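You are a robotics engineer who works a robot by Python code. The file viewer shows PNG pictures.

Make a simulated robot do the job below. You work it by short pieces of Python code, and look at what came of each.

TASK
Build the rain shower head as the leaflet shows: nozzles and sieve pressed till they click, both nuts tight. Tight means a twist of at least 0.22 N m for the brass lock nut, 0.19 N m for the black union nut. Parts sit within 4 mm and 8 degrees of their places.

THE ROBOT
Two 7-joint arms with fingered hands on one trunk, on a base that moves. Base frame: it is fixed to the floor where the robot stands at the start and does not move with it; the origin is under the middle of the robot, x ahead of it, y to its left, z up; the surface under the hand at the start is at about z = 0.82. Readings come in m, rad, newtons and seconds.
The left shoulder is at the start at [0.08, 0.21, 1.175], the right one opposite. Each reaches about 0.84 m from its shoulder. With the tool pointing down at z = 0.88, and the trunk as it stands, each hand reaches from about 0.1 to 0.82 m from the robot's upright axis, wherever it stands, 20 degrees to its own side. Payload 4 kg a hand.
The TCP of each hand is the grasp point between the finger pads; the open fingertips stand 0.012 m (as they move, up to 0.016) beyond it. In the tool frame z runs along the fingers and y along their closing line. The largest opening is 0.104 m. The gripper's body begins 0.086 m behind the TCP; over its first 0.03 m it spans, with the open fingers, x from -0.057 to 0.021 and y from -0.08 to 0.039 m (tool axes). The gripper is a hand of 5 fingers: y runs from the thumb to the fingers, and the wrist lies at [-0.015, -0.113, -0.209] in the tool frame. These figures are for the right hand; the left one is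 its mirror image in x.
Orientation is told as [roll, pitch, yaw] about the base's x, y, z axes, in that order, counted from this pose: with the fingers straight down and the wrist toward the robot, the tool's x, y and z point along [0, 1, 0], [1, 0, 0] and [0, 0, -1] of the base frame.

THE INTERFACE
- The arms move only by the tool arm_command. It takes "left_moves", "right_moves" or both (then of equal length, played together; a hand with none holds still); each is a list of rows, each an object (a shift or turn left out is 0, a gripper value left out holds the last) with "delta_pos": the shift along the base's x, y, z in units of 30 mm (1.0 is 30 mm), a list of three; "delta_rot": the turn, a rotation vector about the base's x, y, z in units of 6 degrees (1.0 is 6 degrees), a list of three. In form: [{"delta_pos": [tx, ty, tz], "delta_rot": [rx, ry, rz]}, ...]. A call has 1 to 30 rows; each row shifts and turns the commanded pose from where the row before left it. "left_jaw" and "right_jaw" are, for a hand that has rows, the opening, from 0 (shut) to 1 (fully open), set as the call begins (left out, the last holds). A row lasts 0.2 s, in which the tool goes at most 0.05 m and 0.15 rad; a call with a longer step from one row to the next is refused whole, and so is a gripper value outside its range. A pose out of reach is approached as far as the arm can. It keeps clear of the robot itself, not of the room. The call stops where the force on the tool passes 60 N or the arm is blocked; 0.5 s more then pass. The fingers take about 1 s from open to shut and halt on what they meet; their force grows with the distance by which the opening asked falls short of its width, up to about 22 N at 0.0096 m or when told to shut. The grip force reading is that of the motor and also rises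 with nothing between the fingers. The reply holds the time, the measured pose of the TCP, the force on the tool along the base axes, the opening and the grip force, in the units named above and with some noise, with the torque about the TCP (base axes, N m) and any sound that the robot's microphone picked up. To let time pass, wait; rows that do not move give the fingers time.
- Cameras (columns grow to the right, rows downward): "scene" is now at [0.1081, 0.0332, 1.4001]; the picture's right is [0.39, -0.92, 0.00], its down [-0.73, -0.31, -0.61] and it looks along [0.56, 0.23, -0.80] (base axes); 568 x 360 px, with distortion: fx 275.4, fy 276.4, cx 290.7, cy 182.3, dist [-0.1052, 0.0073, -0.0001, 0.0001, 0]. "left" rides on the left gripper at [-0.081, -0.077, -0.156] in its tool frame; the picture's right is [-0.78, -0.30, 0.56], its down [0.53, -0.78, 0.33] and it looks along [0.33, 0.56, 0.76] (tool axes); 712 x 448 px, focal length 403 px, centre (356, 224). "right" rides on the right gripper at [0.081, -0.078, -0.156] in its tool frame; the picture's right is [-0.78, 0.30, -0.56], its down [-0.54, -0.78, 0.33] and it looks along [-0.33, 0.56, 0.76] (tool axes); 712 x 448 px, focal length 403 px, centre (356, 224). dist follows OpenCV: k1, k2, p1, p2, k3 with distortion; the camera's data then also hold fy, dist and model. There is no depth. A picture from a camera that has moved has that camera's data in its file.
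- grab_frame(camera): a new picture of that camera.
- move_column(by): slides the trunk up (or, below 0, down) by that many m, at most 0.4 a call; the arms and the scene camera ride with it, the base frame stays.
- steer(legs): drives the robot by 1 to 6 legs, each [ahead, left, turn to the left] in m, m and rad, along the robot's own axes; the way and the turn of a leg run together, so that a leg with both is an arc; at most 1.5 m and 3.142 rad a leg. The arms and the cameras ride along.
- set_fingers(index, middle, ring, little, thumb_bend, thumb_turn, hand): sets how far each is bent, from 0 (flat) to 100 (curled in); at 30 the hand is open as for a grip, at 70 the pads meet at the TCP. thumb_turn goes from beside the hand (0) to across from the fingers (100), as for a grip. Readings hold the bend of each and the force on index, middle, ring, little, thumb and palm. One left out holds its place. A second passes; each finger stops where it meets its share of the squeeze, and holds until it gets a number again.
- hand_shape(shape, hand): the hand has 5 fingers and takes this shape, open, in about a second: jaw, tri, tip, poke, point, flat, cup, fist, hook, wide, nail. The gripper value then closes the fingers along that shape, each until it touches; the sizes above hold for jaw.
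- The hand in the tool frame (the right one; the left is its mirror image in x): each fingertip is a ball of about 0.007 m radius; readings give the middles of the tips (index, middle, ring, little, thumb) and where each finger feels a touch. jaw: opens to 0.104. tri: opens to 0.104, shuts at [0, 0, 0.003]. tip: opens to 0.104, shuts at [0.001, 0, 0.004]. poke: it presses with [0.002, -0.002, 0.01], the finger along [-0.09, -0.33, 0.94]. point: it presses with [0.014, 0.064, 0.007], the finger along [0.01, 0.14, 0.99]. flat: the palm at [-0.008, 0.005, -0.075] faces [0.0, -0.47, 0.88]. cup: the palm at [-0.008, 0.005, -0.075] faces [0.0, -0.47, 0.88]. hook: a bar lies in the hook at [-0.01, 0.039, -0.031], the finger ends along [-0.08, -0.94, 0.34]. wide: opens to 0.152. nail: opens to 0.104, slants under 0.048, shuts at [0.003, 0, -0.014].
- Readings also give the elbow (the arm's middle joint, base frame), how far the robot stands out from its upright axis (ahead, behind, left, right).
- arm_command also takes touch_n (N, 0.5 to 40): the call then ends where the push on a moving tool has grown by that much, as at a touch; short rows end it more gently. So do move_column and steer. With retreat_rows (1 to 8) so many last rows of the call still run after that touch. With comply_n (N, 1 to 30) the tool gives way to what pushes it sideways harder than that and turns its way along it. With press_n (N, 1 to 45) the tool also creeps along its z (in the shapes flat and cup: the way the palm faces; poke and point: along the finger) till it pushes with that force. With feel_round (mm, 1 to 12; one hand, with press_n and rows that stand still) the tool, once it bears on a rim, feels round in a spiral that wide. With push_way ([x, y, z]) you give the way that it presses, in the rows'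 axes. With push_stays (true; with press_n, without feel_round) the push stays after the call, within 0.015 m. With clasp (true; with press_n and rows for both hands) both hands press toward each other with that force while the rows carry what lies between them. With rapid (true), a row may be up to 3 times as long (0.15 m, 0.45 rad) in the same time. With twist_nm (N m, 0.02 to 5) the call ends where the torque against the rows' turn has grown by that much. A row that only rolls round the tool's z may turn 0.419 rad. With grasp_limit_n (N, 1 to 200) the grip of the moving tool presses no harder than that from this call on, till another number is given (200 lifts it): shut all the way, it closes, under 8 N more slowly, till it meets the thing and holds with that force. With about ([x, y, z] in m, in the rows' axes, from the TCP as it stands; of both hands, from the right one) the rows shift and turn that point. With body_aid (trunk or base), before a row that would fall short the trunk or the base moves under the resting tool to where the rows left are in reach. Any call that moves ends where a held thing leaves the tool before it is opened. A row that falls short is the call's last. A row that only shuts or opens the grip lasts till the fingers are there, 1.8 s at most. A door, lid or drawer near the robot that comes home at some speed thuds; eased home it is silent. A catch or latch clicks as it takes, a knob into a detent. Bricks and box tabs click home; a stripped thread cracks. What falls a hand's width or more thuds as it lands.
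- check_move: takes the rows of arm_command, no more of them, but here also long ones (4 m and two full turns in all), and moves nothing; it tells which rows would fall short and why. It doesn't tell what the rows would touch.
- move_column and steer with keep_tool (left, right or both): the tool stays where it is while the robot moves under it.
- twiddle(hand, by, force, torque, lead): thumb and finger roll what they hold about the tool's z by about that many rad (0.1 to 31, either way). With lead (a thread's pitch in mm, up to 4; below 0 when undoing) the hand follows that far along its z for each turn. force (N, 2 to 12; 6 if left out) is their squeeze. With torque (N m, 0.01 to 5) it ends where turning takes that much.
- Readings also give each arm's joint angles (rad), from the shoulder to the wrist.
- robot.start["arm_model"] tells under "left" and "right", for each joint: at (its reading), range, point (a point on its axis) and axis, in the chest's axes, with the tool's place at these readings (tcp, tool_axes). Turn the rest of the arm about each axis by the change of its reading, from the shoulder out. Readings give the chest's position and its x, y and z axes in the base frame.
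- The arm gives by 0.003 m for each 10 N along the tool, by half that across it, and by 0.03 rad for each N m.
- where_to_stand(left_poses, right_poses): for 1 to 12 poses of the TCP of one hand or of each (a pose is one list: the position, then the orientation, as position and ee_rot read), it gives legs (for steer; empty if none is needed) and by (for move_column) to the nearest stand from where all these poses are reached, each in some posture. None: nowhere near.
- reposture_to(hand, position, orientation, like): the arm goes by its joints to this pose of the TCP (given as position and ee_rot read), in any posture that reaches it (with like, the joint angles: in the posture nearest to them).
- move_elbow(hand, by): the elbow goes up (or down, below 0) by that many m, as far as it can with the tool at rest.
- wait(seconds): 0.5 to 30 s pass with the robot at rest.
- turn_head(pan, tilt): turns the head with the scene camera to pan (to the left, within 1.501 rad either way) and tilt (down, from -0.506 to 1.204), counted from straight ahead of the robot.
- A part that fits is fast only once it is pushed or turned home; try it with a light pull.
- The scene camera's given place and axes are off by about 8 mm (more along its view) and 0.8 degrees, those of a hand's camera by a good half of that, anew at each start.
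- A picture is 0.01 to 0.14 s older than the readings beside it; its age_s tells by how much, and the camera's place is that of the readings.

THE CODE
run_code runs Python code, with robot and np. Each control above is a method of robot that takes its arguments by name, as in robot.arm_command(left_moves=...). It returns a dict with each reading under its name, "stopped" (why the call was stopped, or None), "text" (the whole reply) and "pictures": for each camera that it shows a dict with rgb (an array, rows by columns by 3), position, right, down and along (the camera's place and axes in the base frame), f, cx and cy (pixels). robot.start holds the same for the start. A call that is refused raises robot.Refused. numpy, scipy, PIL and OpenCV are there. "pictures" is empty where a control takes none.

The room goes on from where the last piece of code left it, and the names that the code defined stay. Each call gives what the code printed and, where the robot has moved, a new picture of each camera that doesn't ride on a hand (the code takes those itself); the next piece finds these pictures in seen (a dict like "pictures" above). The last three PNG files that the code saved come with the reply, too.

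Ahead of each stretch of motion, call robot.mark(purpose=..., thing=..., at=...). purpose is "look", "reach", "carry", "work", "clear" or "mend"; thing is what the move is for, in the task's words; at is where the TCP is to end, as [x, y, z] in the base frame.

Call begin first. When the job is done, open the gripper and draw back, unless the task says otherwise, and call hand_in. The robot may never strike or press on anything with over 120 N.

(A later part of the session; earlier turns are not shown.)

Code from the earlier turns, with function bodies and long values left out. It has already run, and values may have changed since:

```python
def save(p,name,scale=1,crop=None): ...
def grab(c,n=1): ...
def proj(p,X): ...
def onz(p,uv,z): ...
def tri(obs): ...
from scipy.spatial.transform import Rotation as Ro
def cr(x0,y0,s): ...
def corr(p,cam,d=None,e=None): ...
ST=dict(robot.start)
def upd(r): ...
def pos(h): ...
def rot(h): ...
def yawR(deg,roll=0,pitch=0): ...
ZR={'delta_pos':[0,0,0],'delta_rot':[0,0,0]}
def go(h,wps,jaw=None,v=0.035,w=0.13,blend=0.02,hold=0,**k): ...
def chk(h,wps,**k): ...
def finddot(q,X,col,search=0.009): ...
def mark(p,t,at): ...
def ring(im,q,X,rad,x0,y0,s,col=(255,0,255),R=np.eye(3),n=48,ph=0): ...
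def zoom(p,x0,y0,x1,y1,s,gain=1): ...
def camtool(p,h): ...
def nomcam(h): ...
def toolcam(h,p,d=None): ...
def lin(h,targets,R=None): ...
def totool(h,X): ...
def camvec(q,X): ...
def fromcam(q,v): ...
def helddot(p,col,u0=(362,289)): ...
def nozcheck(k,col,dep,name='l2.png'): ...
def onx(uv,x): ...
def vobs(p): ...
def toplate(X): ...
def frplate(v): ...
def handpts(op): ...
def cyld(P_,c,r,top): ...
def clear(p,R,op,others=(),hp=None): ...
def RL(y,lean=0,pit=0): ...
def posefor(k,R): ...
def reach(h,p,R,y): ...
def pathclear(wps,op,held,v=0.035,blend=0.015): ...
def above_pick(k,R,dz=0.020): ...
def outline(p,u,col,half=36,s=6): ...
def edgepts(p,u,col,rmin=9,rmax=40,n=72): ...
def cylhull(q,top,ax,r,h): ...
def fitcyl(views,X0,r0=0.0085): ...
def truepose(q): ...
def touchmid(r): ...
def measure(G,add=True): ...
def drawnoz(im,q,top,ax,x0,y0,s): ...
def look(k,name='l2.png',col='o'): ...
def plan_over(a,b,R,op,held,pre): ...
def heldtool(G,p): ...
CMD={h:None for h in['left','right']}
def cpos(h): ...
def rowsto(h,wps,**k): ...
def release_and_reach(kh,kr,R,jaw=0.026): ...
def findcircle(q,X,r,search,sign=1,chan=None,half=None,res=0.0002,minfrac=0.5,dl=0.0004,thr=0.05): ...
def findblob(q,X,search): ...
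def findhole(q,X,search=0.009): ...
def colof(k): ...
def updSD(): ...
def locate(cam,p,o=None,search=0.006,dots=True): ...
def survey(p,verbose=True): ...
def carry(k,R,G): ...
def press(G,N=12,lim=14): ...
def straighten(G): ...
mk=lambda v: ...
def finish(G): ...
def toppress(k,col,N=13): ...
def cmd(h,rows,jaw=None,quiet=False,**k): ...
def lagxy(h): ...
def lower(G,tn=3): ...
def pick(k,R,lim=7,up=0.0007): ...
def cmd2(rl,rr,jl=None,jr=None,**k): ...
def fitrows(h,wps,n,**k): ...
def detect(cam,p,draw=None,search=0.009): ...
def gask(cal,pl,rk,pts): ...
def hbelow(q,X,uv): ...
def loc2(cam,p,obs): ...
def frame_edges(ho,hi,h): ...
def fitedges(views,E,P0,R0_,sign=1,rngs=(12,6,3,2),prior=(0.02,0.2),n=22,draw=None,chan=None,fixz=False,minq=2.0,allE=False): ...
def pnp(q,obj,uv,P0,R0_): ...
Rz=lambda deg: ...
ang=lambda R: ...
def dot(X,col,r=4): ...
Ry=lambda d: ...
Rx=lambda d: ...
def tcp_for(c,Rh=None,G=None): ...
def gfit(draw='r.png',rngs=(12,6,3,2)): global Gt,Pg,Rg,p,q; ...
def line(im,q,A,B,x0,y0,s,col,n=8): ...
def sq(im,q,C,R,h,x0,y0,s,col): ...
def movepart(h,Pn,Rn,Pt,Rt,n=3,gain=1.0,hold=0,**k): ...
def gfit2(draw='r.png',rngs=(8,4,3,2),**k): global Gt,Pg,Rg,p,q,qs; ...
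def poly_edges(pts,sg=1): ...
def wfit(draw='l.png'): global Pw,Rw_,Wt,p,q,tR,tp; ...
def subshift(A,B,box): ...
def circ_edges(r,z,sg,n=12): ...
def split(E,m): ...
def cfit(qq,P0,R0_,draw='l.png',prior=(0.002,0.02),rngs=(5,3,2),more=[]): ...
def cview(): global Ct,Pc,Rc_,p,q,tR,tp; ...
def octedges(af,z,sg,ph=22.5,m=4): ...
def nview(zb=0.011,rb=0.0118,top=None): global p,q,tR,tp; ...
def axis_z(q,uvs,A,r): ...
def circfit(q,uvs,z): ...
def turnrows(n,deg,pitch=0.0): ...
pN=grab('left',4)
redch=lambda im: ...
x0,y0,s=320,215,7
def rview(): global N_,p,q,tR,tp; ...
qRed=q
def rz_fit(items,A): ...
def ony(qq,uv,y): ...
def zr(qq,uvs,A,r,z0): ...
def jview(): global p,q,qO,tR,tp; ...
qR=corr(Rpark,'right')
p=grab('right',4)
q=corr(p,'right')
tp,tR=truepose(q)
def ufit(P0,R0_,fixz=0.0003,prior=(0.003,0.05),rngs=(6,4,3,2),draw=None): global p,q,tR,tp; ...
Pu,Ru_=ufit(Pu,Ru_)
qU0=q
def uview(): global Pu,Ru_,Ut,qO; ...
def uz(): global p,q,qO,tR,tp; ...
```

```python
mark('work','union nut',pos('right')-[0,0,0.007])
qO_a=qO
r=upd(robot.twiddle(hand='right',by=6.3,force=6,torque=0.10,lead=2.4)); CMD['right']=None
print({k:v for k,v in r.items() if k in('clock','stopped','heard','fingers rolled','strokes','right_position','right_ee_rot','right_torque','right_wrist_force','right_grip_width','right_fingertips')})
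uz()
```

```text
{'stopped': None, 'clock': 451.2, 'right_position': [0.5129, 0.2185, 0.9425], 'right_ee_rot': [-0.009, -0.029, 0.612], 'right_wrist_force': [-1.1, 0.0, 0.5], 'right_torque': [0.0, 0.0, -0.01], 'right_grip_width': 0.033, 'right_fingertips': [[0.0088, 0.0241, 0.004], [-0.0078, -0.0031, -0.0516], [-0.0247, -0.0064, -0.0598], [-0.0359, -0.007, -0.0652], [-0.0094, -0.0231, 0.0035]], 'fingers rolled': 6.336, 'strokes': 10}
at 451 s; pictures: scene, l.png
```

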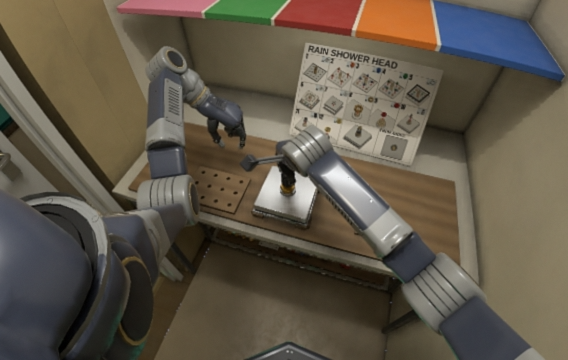

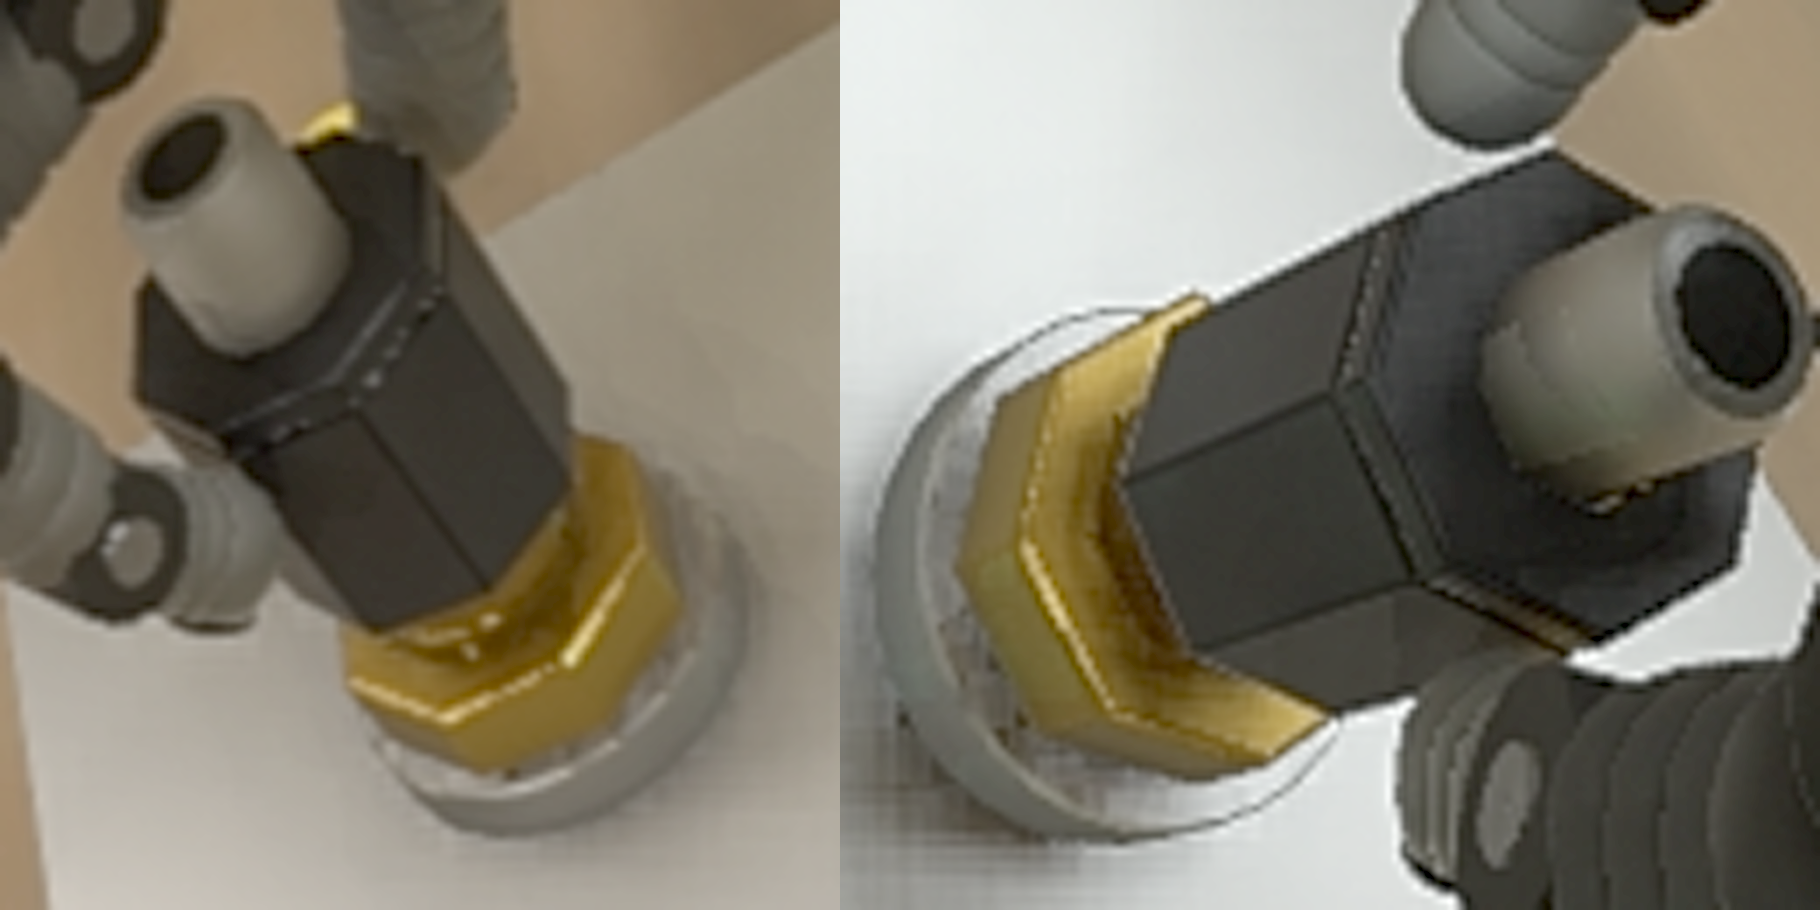

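```python
r=upd(robot.twiddle(hand='right',by=14,force=6,torque=0.10,lead=2.4)); CMD['right']=None
print({k:v for k,v in r.items() if k in('clock','stopped','heard','fingers rolled','strokes','right_position','right_ee_rot','right_torque','right_wrist_force','right_grip_width','right_fingertips')})
uz()
```

```text
{'stopped': None, 'clock': 495.2, 'right_position': [0.5123, 0.2181, 0.938], 'right_ee_rot': [-0.009, -0.029, 0.612], 'right_wrist_force': [-0.6, -0.5, 0.5], 'right_torque': [-0.01, 0.01, 0.03], 'right_grip_width': 0.0319, 'right_fingertips': [[0.0048, 0.0259, 0.0038], [-0.0078, -0.0031, -0.0516], [-0.0249, -0.0071, -0.0596], [-0.0365, -0.0075, -0.0644], [-0.0064, -0.0244, 0.0045]], 'fingers rolled': 14.05, 'strokes': 21}
at 495 s; pictures: scene, l.png
```

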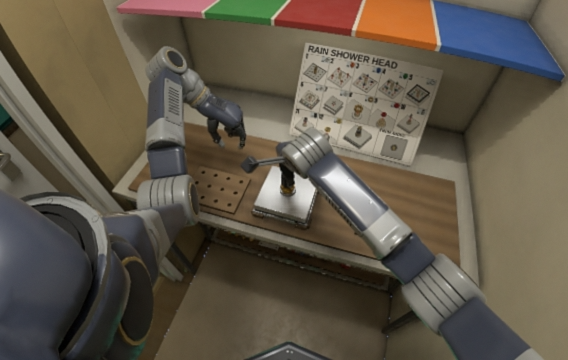

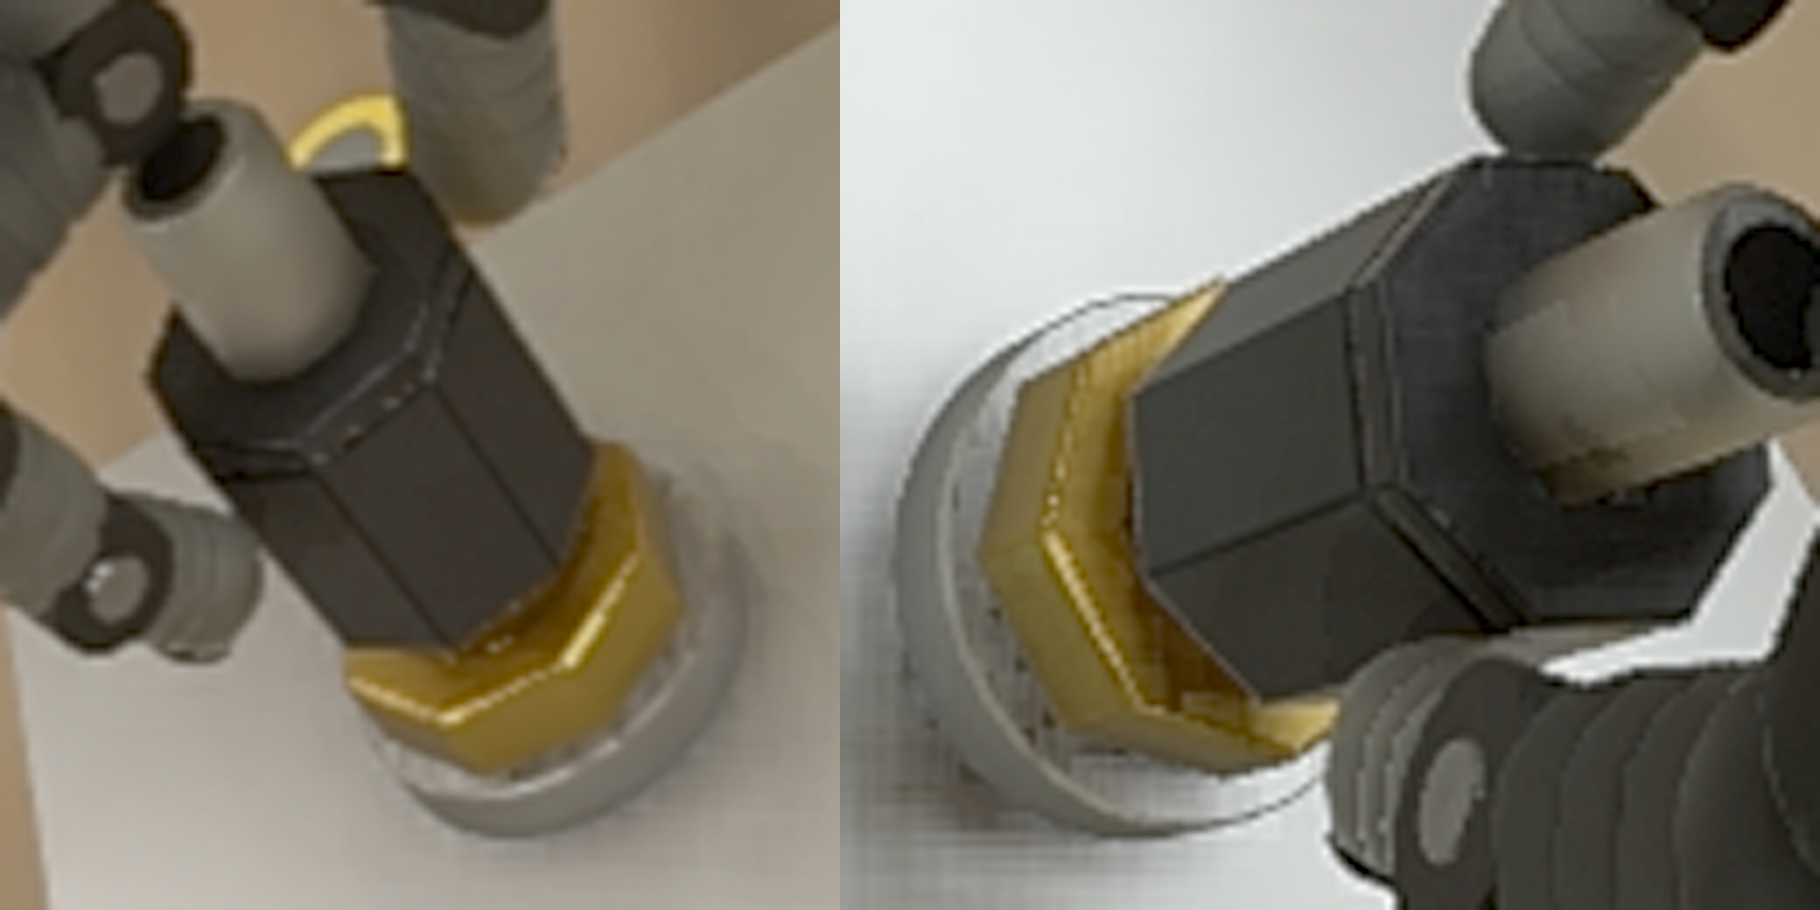

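```python
r=upd(robot.twiddle(hand='right',by=6,force=6,torque=0.10,lead=0.5)); CMD['right']=None
print({k:v for k,v in r.items() if k in('clock','stopped','heard','fingers rolled','strokes','right_position','right_ee_rot','right_torque','right_wrist_force','right_grip_width','right_fingertips','right_finger forces')})
uz()
```

```text
{'stopped': 'the twist at the wrist rose to the torque asked for', 'clock': 500.1, 'right_position': [0.5123, 0.2181, 0.938], 'right_ee_rot': [-0.009, -0.029, 0.612], 'right_wrist_force': [0.1, -0.1, -0.1], 'right_torque': [-0.01, -0.03, 0.02], 'right_grip_width': 0.0383, 'right_finger forces': [0.0, 0.0, 0.0, 0.0, 0.0, 0.1], 'right_fingertips': [[-0.0012, 0.0272, 0.0037], [-0.0087, -0.0047, -0.0507], [-0.0249, -0.0071, -0.0596], [-0.0371, -0.0068, -0.0662], [0.0013, -0.0263, 0.0035]], 'fingers rolled': 0.646, 'strokes': 1}
at 500 s; pictures: scene, l.png
```

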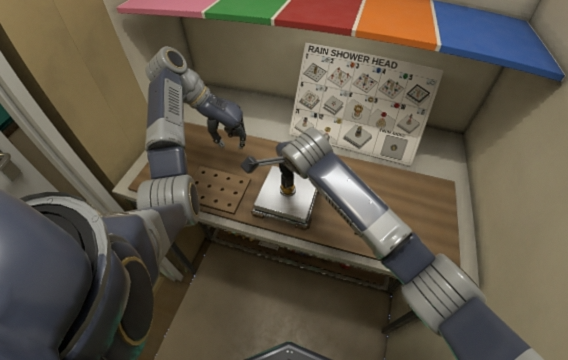

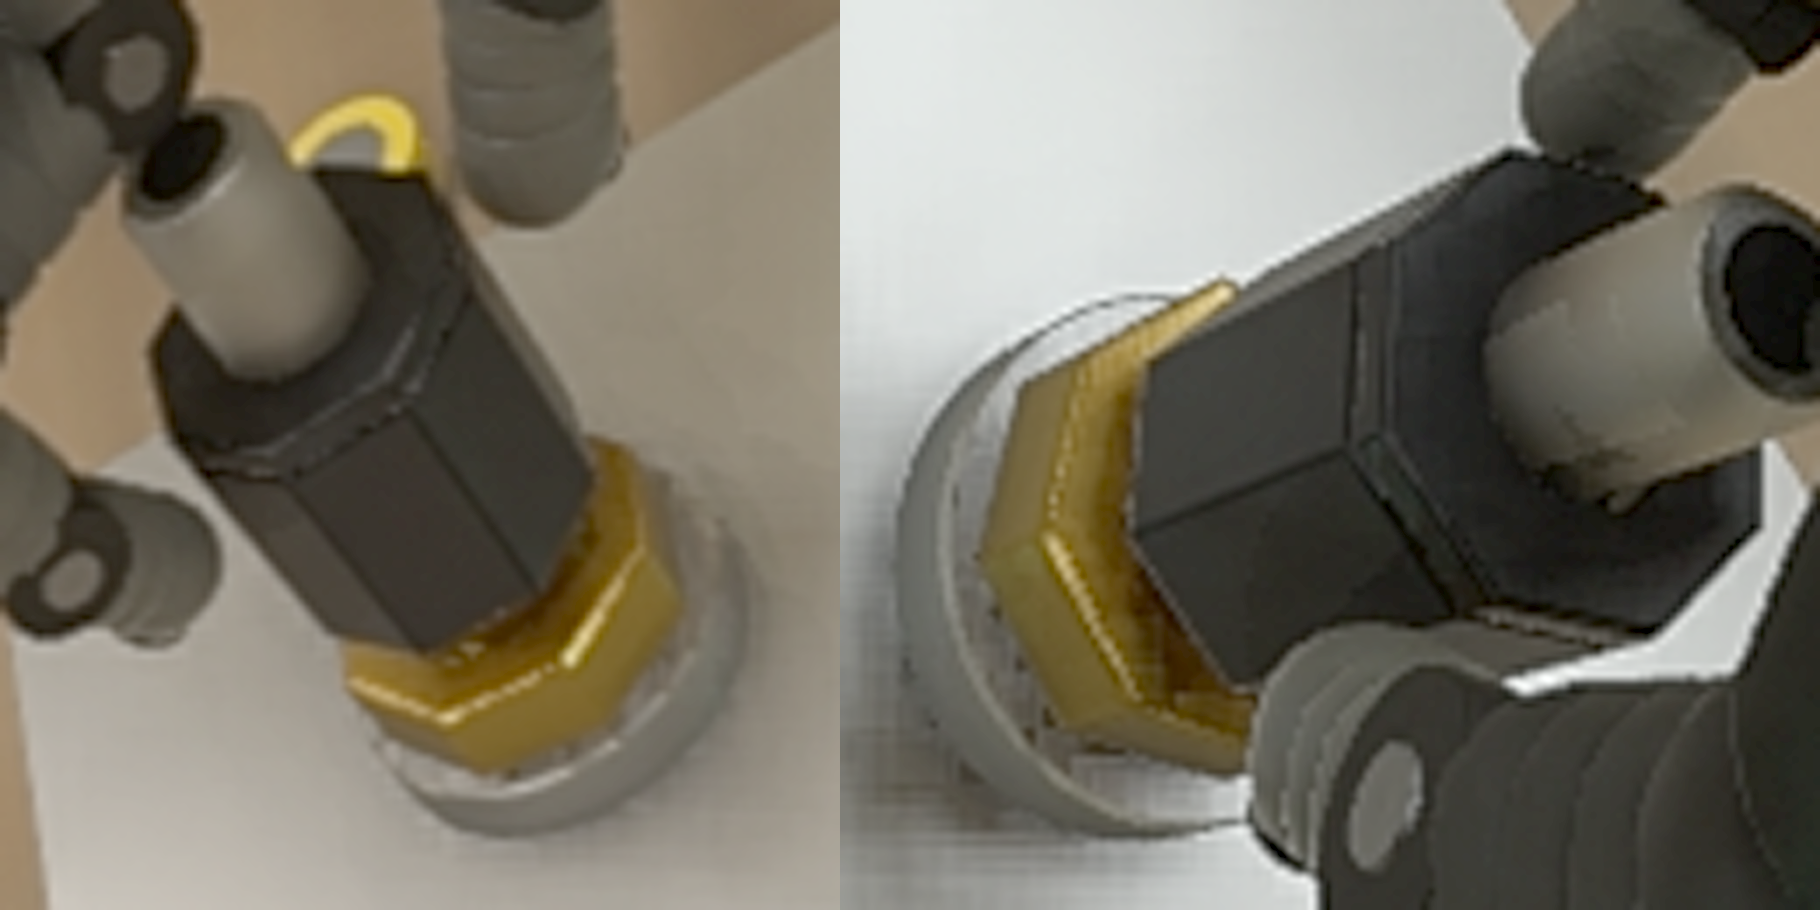

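```python
c=cr(265,232,7); uv=np.array([c(u-840,v) for u,v in[(1392,245),(1512,152),(1393,432),(1502,598),(1655,632),(1760,525)]])
b=cr(350,10,7); uvl=[b(*u) for u in[(148,365),(180,440),(268,452),(380,372),(447,255),(428,178),(310,170)]]
for z in (0.938,0.940,0.942): 
    Cn,rr=circfit(q,uv,z); Cl,rl_=circfit(qO,uvl,z); print(z,Cn,rr,Cl,rl_)
Cn,rr=circfit(q,uv,0.940); X=onz(q,uv,0.940)-Cn; ph=np.degrees(np.angle(np.exp(8j*np.arctan2(X[:,1],X[:,0])).mean()))/8
cand=ph+22.5+45*np.arange(-4,4); cur=np.degrees(ST['right_ee_rot'][2]); yn=cand[np.argmin(np.abs(cand-cur-12))]; print(cur,yn,tR.T@(Cn-tp))
```

```text
0.938 [0.5173 0.2174 0.938 ] 0.017032432891374377 [0.5174 0.2156 0.938 ] 0.016724941615193997
0.94 [0.5157 0.2177 0.94  ] 0.016805999278907705 [0.5165 0.218  0.94  ] 0.016545971870721474
0.942 [0.514 0.218 0.942] 0.016579565666465994 [0.5157 0.2203 0.942 ] 0.016367002126247383
35.06501706200638 52.493405634116684 [-0.0018  0.0013 -0.0039]
at 500 s; pictures: none, as the robot has not moved
```

```python
Cn=np.array([0.5160,0.2177,0.9397]); Rn=yawR(yn)
d=Cn+Rn@[0,-0.0003,0.0028]-tp; rv=Ro.from_matrix(Rn@rot('right').T).as_rotvec()/np.radians(6); print(d,rv*6)
r=cmd('right',[{'delta_pos':list(d/0.03*k),'delta_rot':list(rv*k)} for k in(0.15,0.35,0.35,0.15)],jaw=0.044)
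r=cmd('right',[ZR]*4,jaw=0.0,grasp_limit_n=15); print(ST['right_fingertips'])
uz()
```

```text
[ 0.0021 -0.001   0.0009] [-0.7803  1.5624 17.4345]
clock=501.4 | position=[0.5157, 0.2182, 0.9383] | ee_rot=[-0.005, 0.0, 0.916] | wrist_force=[-0.3, -0.2, 0.5] | torque=[0.0, -0.02, -0.02] | grip_width=0.044 | gripper_force=0.1 | finger forces=[0.0, 0.0, 0.0, 0.0, 0.0, 0.0]
   extra: {"right joints allow a turn about the tool's z of": [1.396, -0.873]}
clock=503.6 | position=[0.5159, 0.218, 0.9382] | ee_rot=[-0.005, -0.002, 0.915] | wrist_force=[0.0, 0.0, -0.8] | torque=[-0.01, 0.02, 0.0] | grip_width=0.0251 | gripper_force=15.0 | finger forces=[14.8, 0.0, 0.0, 0.0, 14.8, 0.0]
   extra: {'left_mean force': [0.0, -0.02, 0.02], 'right_mean force': [0.07, -0.03, 0.11], 'right_touch': [[0.0004, 0.0153, 0.0041], None, None, None, [0.0009, -0.017, 0.0031]], "right joints allow a turn about the tool's z of": [1.396, -0.873]}
[[0.0001, 0.0194, 0.0041], [-0.0093, -0.003, -0.0572], [-0.0245, -0.0051, -0.0642], [-0.0355, -0.0071, -0.0692], [0.0009, -0.022, 0.0035]]
at 504 s; pictures: scene, l.png
```

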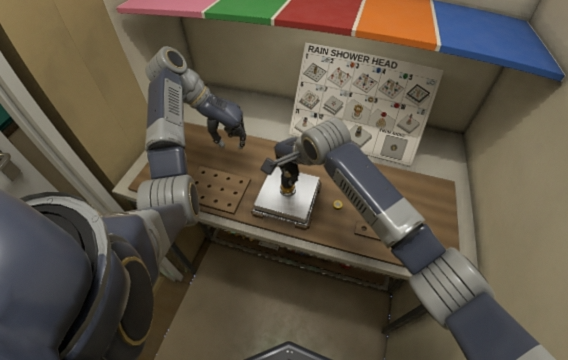

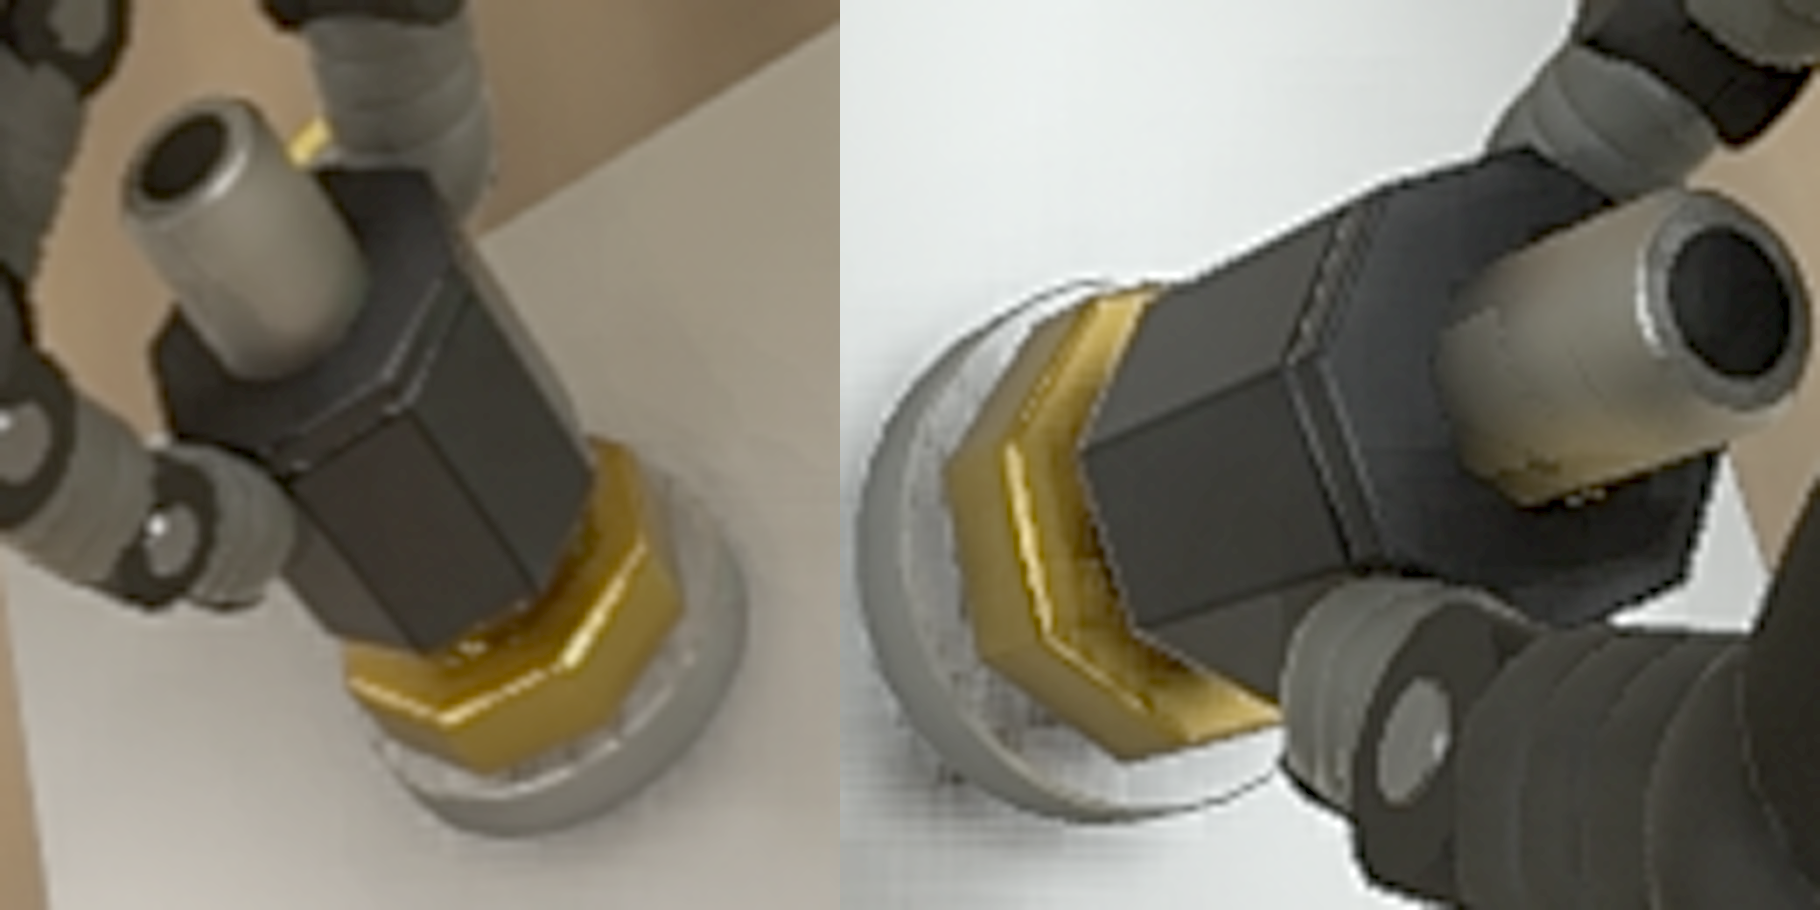

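```python
ab=[float(x) for x in rot('right')@[0.0005,-0.001,0]]
r=cmd('right',turnrows(18,2.2),twist_nm=0.26,about=ab,touch_n=4.5)
print(ST['right_fingertips']); uz()
```

```text
clock=506.6 | position=[0.516, 0.217, 0.938] | ee_rot=[0.0, -0.003, 0.633] | wrist_force=[1.8, 1.4, -0.1] | torque=[0.02, -0.02, 0.23] | grip_width=0.0247 | gripper_force=14.9 | finger forces=[17.9, 0.0, 0.1, 0.0, 15.5, 0.1]
   STOP: stopped in row 9 (right hand): the torque grew by the amount asked; the commanded pose is now the measured one
   extra: {'right_touch': [[0.0012, 0.0155, 0.0041], None, None, None, [-0.0018, -0.0159, 0.0032]], "right joints allow a turn about the tool's z of": [1.222, -1.222], 'stopped in row 9 (right hand)': 'the torque grew by the amount asked; the commanded pose is now the measured one'}
[[0.0011, 0.0202, 0.0035], [-0.0088, -0.0038, -0.058], [-0.0262, -0.0049, -0.0666], [-0.0364, -0.0062, -0.0711], [-0.0019, -0.0206, 0.0026]]
at 507 s; pictures: scene, l.png
```

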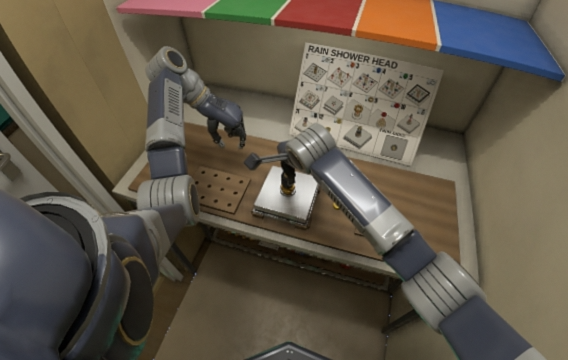

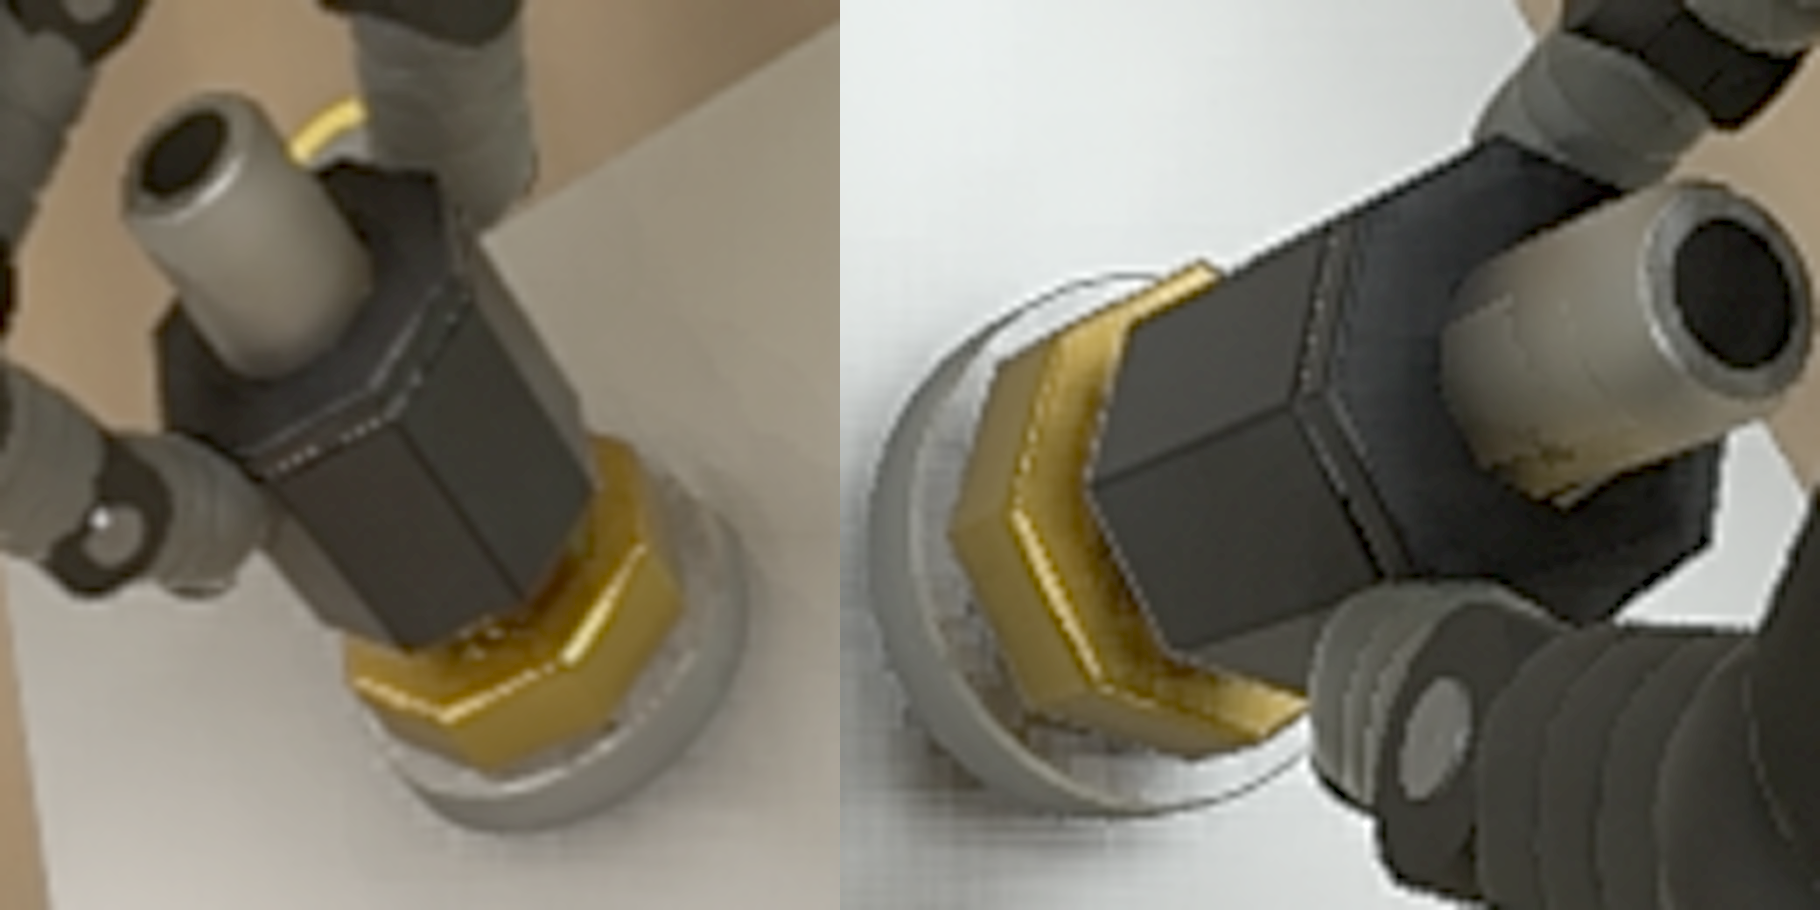

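```python
ab=[float(x) for x in rot('right')@[0.0,-0.0003,0]]
r=cmd('right',[{'delta_pos':[0.0002/0.03,0.00015/0.03,0],'delta_rot':[0,0,-1.2/6]}]*3+[ZR]*2,twist_nm=0.1,about=ab)
uz()
SV=np.array([0.5485,0.0806,0.8438])
ims=[]
for qq in (qR,corr(pN,'left'),qRed,qU0):
    u=proj(qq,SV); x0,y0=max(0,int(u[0])-30),max(0,int(u[1])-28); im=zoom(qq,x0,y0,x0+60,y0+60,11,1.3); print(x0,y0)
    ring(im,qq,SV,0.0135,x0,y0,11,(0,255,255)); ring(im,qq,SV-[0,0,0.010],0.0135,x0,y0,11,(255,0,0)); ims.append(im)
save(np.vstack([np.hstack(ims[:2]),np.hstack(ims[2:])]),'r.png')
```

```text
clock=508.5 | position=[0.5163, 0.2175, 0.9381] | ee_rot=[-0.001, -0.004, 0.578] | wrist_force=[0.6, -0.6, -2.0] | torque=[0.01, 0.03, 0.28] | grip_width=0.0244 | gripper_force=14.9 | finger forces=[16.1, 0.1, 0.1, 0.0, 16.3, 0.0]
   extra: {'left_mean force': [-0.07, -0.06, -0.29], 'right_mean force': [0.17, -0.11, -1.69], 'right_touch': [[-0.0003, 0.0163, 0.0044], None, None, None, [0.0006, -0.0173, 0.0033]], "right joints allow a turn about the tool's z of": [1.222, -1.222]}
146 158
400 104
481 98
379 151
at 509 s; pictures: scene, l.png, r.png
```

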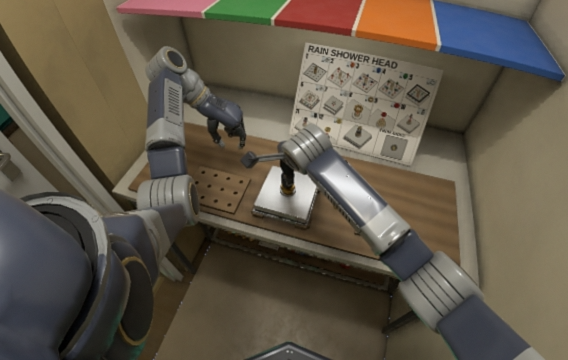

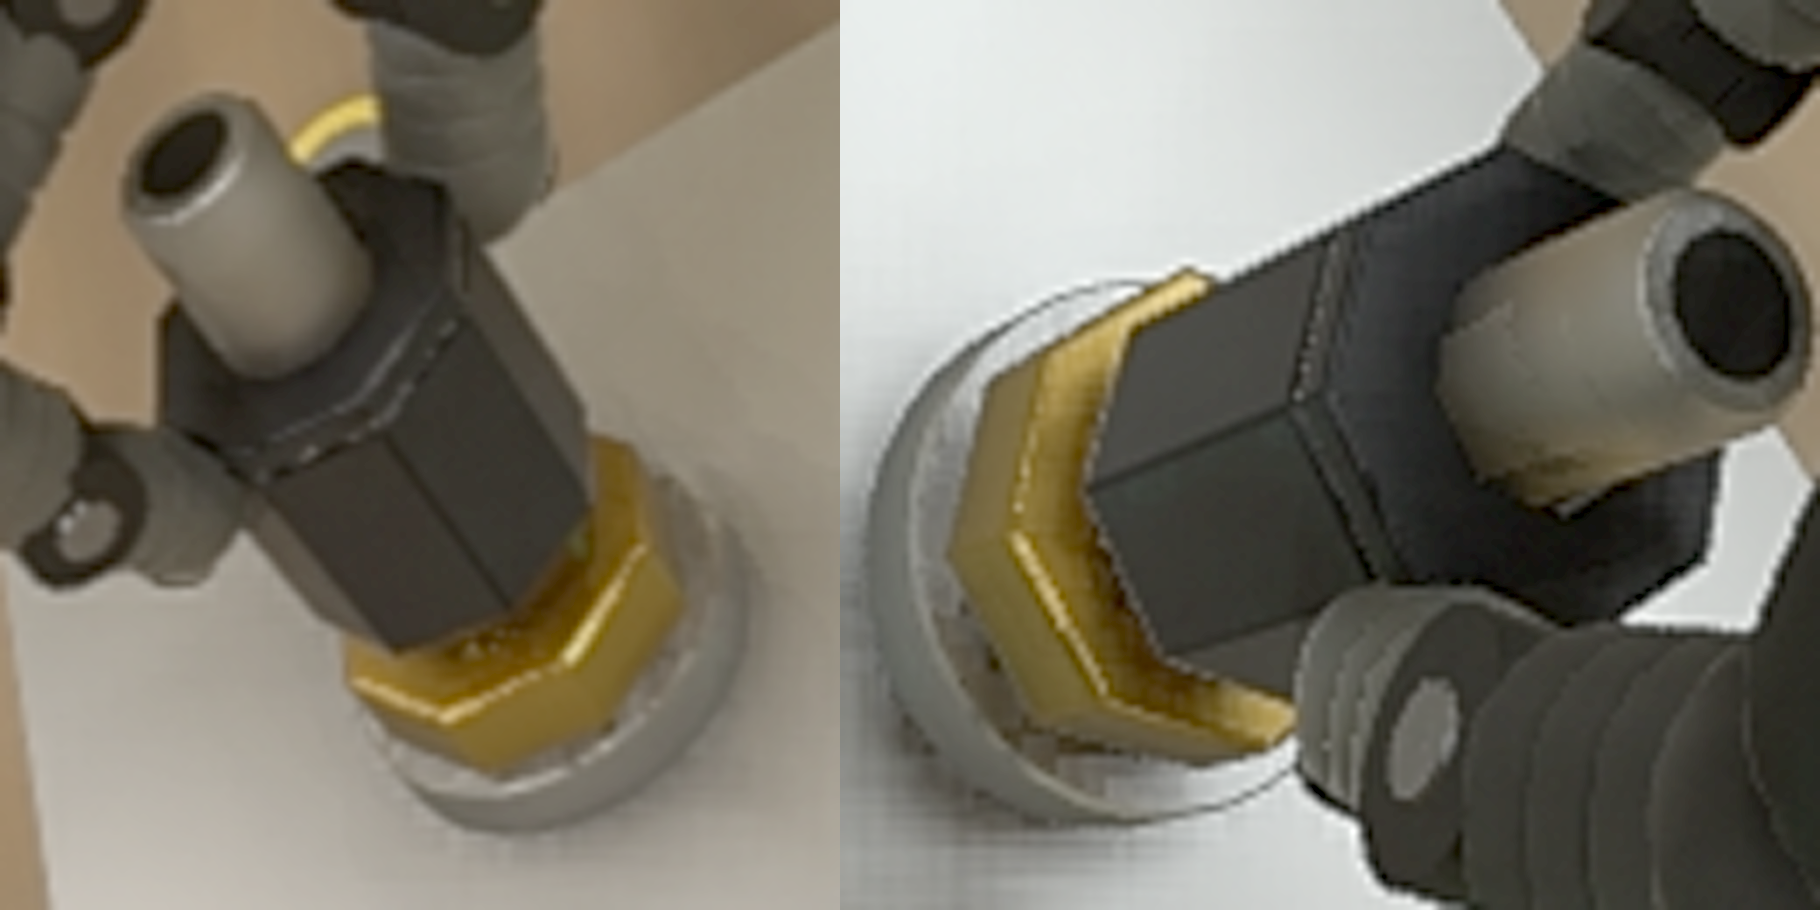

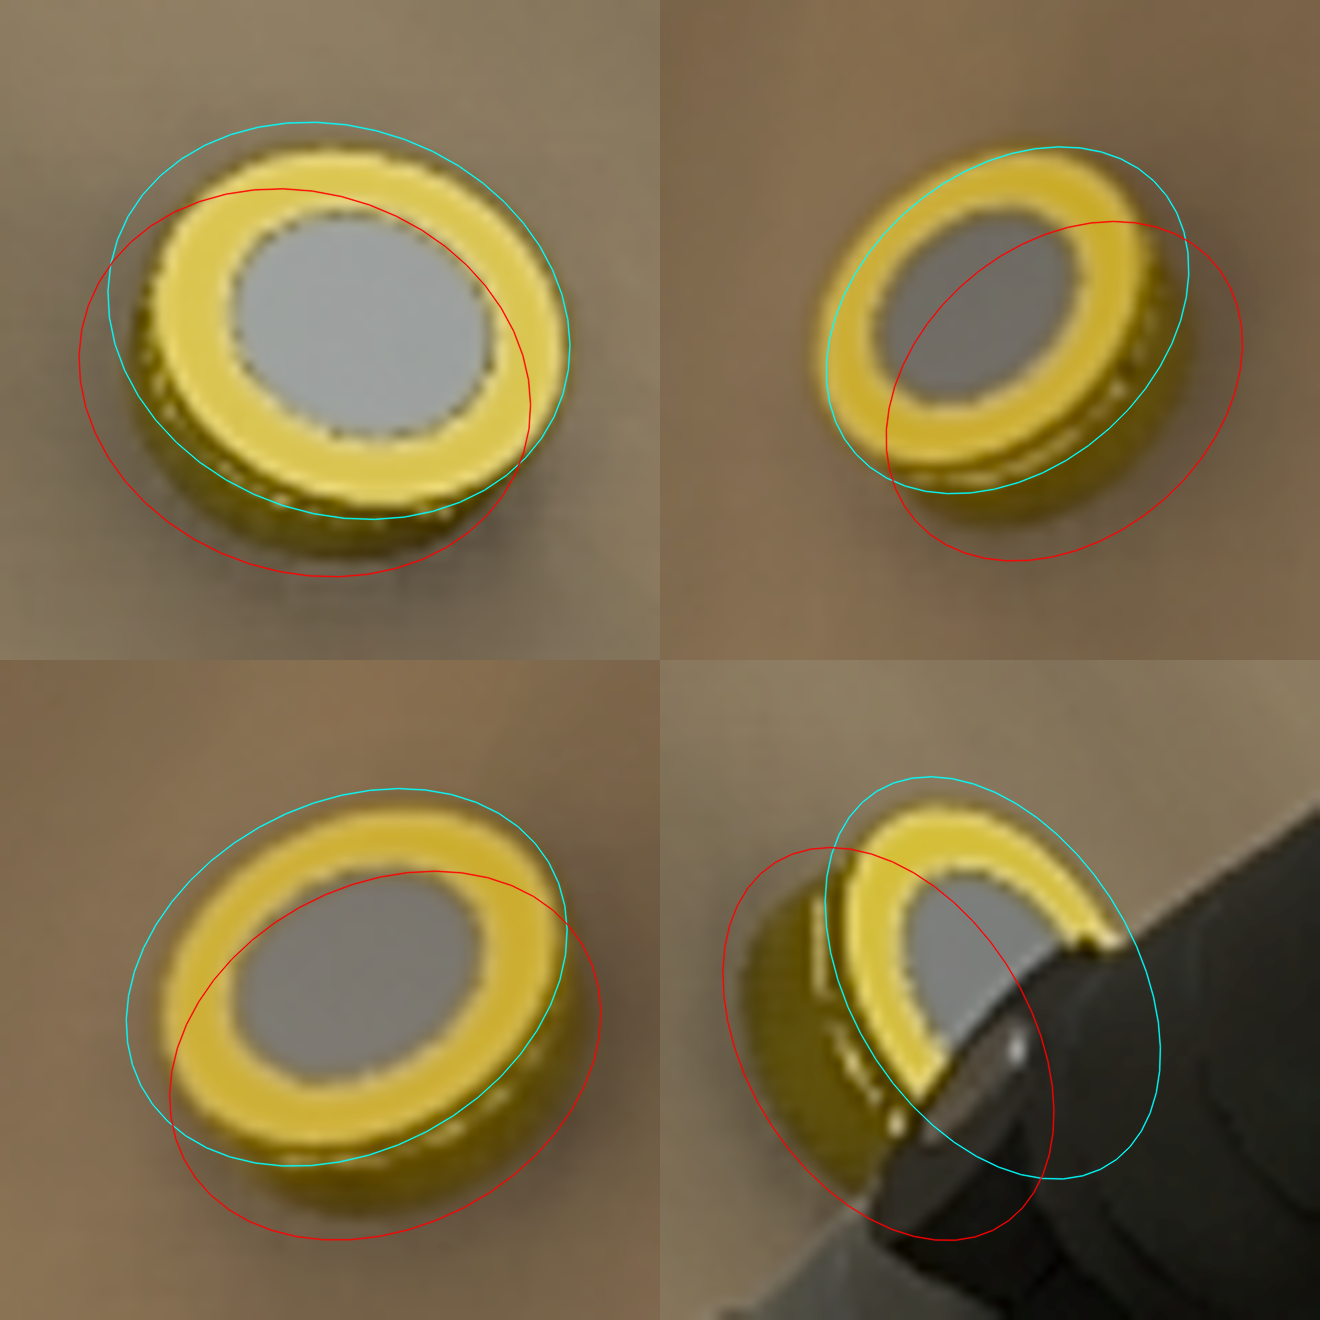

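```python
import inspect
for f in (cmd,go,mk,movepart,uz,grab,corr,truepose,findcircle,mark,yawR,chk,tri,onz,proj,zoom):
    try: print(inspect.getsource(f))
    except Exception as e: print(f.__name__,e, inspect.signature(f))
print(pos('right'),pos('left'))
s=robot.grab_frame('scene')
print(s.keys())
```

```text
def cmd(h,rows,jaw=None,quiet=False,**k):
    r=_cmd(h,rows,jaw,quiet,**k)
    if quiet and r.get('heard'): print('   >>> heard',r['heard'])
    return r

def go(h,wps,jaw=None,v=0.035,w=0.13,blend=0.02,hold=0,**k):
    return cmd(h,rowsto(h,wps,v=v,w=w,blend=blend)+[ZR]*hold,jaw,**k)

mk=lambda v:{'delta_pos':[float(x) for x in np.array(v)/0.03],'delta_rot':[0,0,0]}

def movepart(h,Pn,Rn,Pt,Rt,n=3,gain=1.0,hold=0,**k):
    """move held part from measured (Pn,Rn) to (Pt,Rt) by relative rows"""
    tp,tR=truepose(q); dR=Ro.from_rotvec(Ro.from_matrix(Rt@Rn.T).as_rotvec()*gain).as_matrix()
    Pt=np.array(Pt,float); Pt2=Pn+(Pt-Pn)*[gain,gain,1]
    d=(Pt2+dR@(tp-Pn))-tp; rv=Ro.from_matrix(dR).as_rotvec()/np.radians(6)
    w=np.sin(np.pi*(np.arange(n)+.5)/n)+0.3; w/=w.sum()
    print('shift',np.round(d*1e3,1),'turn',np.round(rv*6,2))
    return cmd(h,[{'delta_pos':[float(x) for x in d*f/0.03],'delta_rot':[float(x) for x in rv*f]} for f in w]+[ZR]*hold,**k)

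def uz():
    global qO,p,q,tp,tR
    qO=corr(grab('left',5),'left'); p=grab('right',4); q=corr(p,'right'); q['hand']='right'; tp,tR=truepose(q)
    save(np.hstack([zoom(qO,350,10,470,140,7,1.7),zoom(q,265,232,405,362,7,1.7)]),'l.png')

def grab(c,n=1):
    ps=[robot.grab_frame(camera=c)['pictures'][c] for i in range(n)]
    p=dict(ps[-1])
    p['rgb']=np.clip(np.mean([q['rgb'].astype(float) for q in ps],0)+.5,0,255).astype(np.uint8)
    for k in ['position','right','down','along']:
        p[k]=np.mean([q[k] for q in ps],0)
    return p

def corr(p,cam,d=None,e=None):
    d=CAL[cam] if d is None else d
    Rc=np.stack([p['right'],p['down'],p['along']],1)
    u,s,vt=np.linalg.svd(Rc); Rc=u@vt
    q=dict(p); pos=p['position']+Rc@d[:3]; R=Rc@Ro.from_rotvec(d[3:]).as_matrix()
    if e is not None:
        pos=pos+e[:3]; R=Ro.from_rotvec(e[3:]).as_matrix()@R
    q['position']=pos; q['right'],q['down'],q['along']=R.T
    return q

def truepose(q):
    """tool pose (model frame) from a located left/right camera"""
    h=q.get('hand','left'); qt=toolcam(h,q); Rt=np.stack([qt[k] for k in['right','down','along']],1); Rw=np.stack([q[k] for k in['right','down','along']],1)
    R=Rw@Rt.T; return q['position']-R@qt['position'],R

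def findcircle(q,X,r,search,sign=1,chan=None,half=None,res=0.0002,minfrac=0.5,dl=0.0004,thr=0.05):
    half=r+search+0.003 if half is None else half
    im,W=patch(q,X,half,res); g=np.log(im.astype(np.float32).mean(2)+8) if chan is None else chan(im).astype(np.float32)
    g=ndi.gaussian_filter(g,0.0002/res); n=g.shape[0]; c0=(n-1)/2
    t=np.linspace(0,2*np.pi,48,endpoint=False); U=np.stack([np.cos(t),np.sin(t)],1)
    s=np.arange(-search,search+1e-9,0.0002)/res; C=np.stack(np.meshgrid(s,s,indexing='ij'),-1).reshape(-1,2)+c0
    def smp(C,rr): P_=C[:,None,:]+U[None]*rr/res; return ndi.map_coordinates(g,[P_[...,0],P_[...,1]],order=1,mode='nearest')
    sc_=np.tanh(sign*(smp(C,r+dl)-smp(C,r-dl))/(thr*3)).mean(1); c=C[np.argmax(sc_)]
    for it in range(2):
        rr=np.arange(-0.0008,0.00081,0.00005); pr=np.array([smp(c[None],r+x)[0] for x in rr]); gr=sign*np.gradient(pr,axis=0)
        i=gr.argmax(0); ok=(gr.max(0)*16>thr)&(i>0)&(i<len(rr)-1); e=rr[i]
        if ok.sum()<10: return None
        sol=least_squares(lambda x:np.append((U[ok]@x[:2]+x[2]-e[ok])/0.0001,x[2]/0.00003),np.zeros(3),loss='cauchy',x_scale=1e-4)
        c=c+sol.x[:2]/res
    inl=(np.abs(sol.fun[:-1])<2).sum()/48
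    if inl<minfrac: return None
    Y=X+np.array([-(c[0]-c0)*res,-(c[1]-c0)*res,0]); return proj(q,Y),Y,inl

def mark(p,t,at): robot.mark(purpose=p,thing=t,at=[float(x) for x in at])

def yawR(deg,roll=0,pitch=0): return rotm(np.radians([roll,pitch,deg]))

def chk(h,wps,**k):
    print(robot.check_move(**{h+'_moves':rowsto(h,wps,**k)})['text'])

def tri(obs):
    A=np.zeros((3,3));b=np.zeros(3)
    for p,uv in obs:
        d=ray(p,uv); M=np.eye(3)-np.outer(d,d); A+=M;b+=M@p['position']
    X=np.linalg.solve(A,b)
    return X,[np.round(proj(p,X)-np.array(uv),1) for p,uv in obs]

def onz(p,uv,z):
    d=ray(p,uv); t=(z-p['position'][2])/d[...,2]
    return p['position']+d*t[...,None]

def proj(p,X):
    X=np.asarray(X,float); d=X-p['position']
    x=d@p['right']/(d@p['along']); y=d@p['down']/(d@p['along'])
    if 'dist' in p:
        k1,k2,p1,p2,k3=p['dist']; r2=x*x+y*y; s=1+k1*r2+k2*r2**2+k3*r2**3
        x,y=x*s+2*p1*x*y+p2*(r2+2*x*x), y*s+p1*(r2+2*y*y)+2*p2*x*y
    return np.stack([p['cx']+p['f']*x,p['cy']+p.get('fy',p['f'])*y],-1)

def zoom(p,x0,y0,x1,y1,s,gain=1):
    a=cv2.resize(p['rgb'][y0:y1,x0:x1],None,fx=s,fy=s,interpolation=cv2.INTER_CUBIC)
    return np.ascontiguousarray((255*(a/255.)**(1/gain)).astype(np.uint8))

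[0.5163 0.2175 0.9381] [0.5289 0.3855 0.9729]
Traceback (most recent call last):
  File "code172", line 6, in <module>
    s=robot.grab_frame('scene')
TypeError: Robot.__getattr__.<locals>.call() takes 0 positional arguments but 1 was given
at 509 s; pictures: none, as the robot has not moved
```

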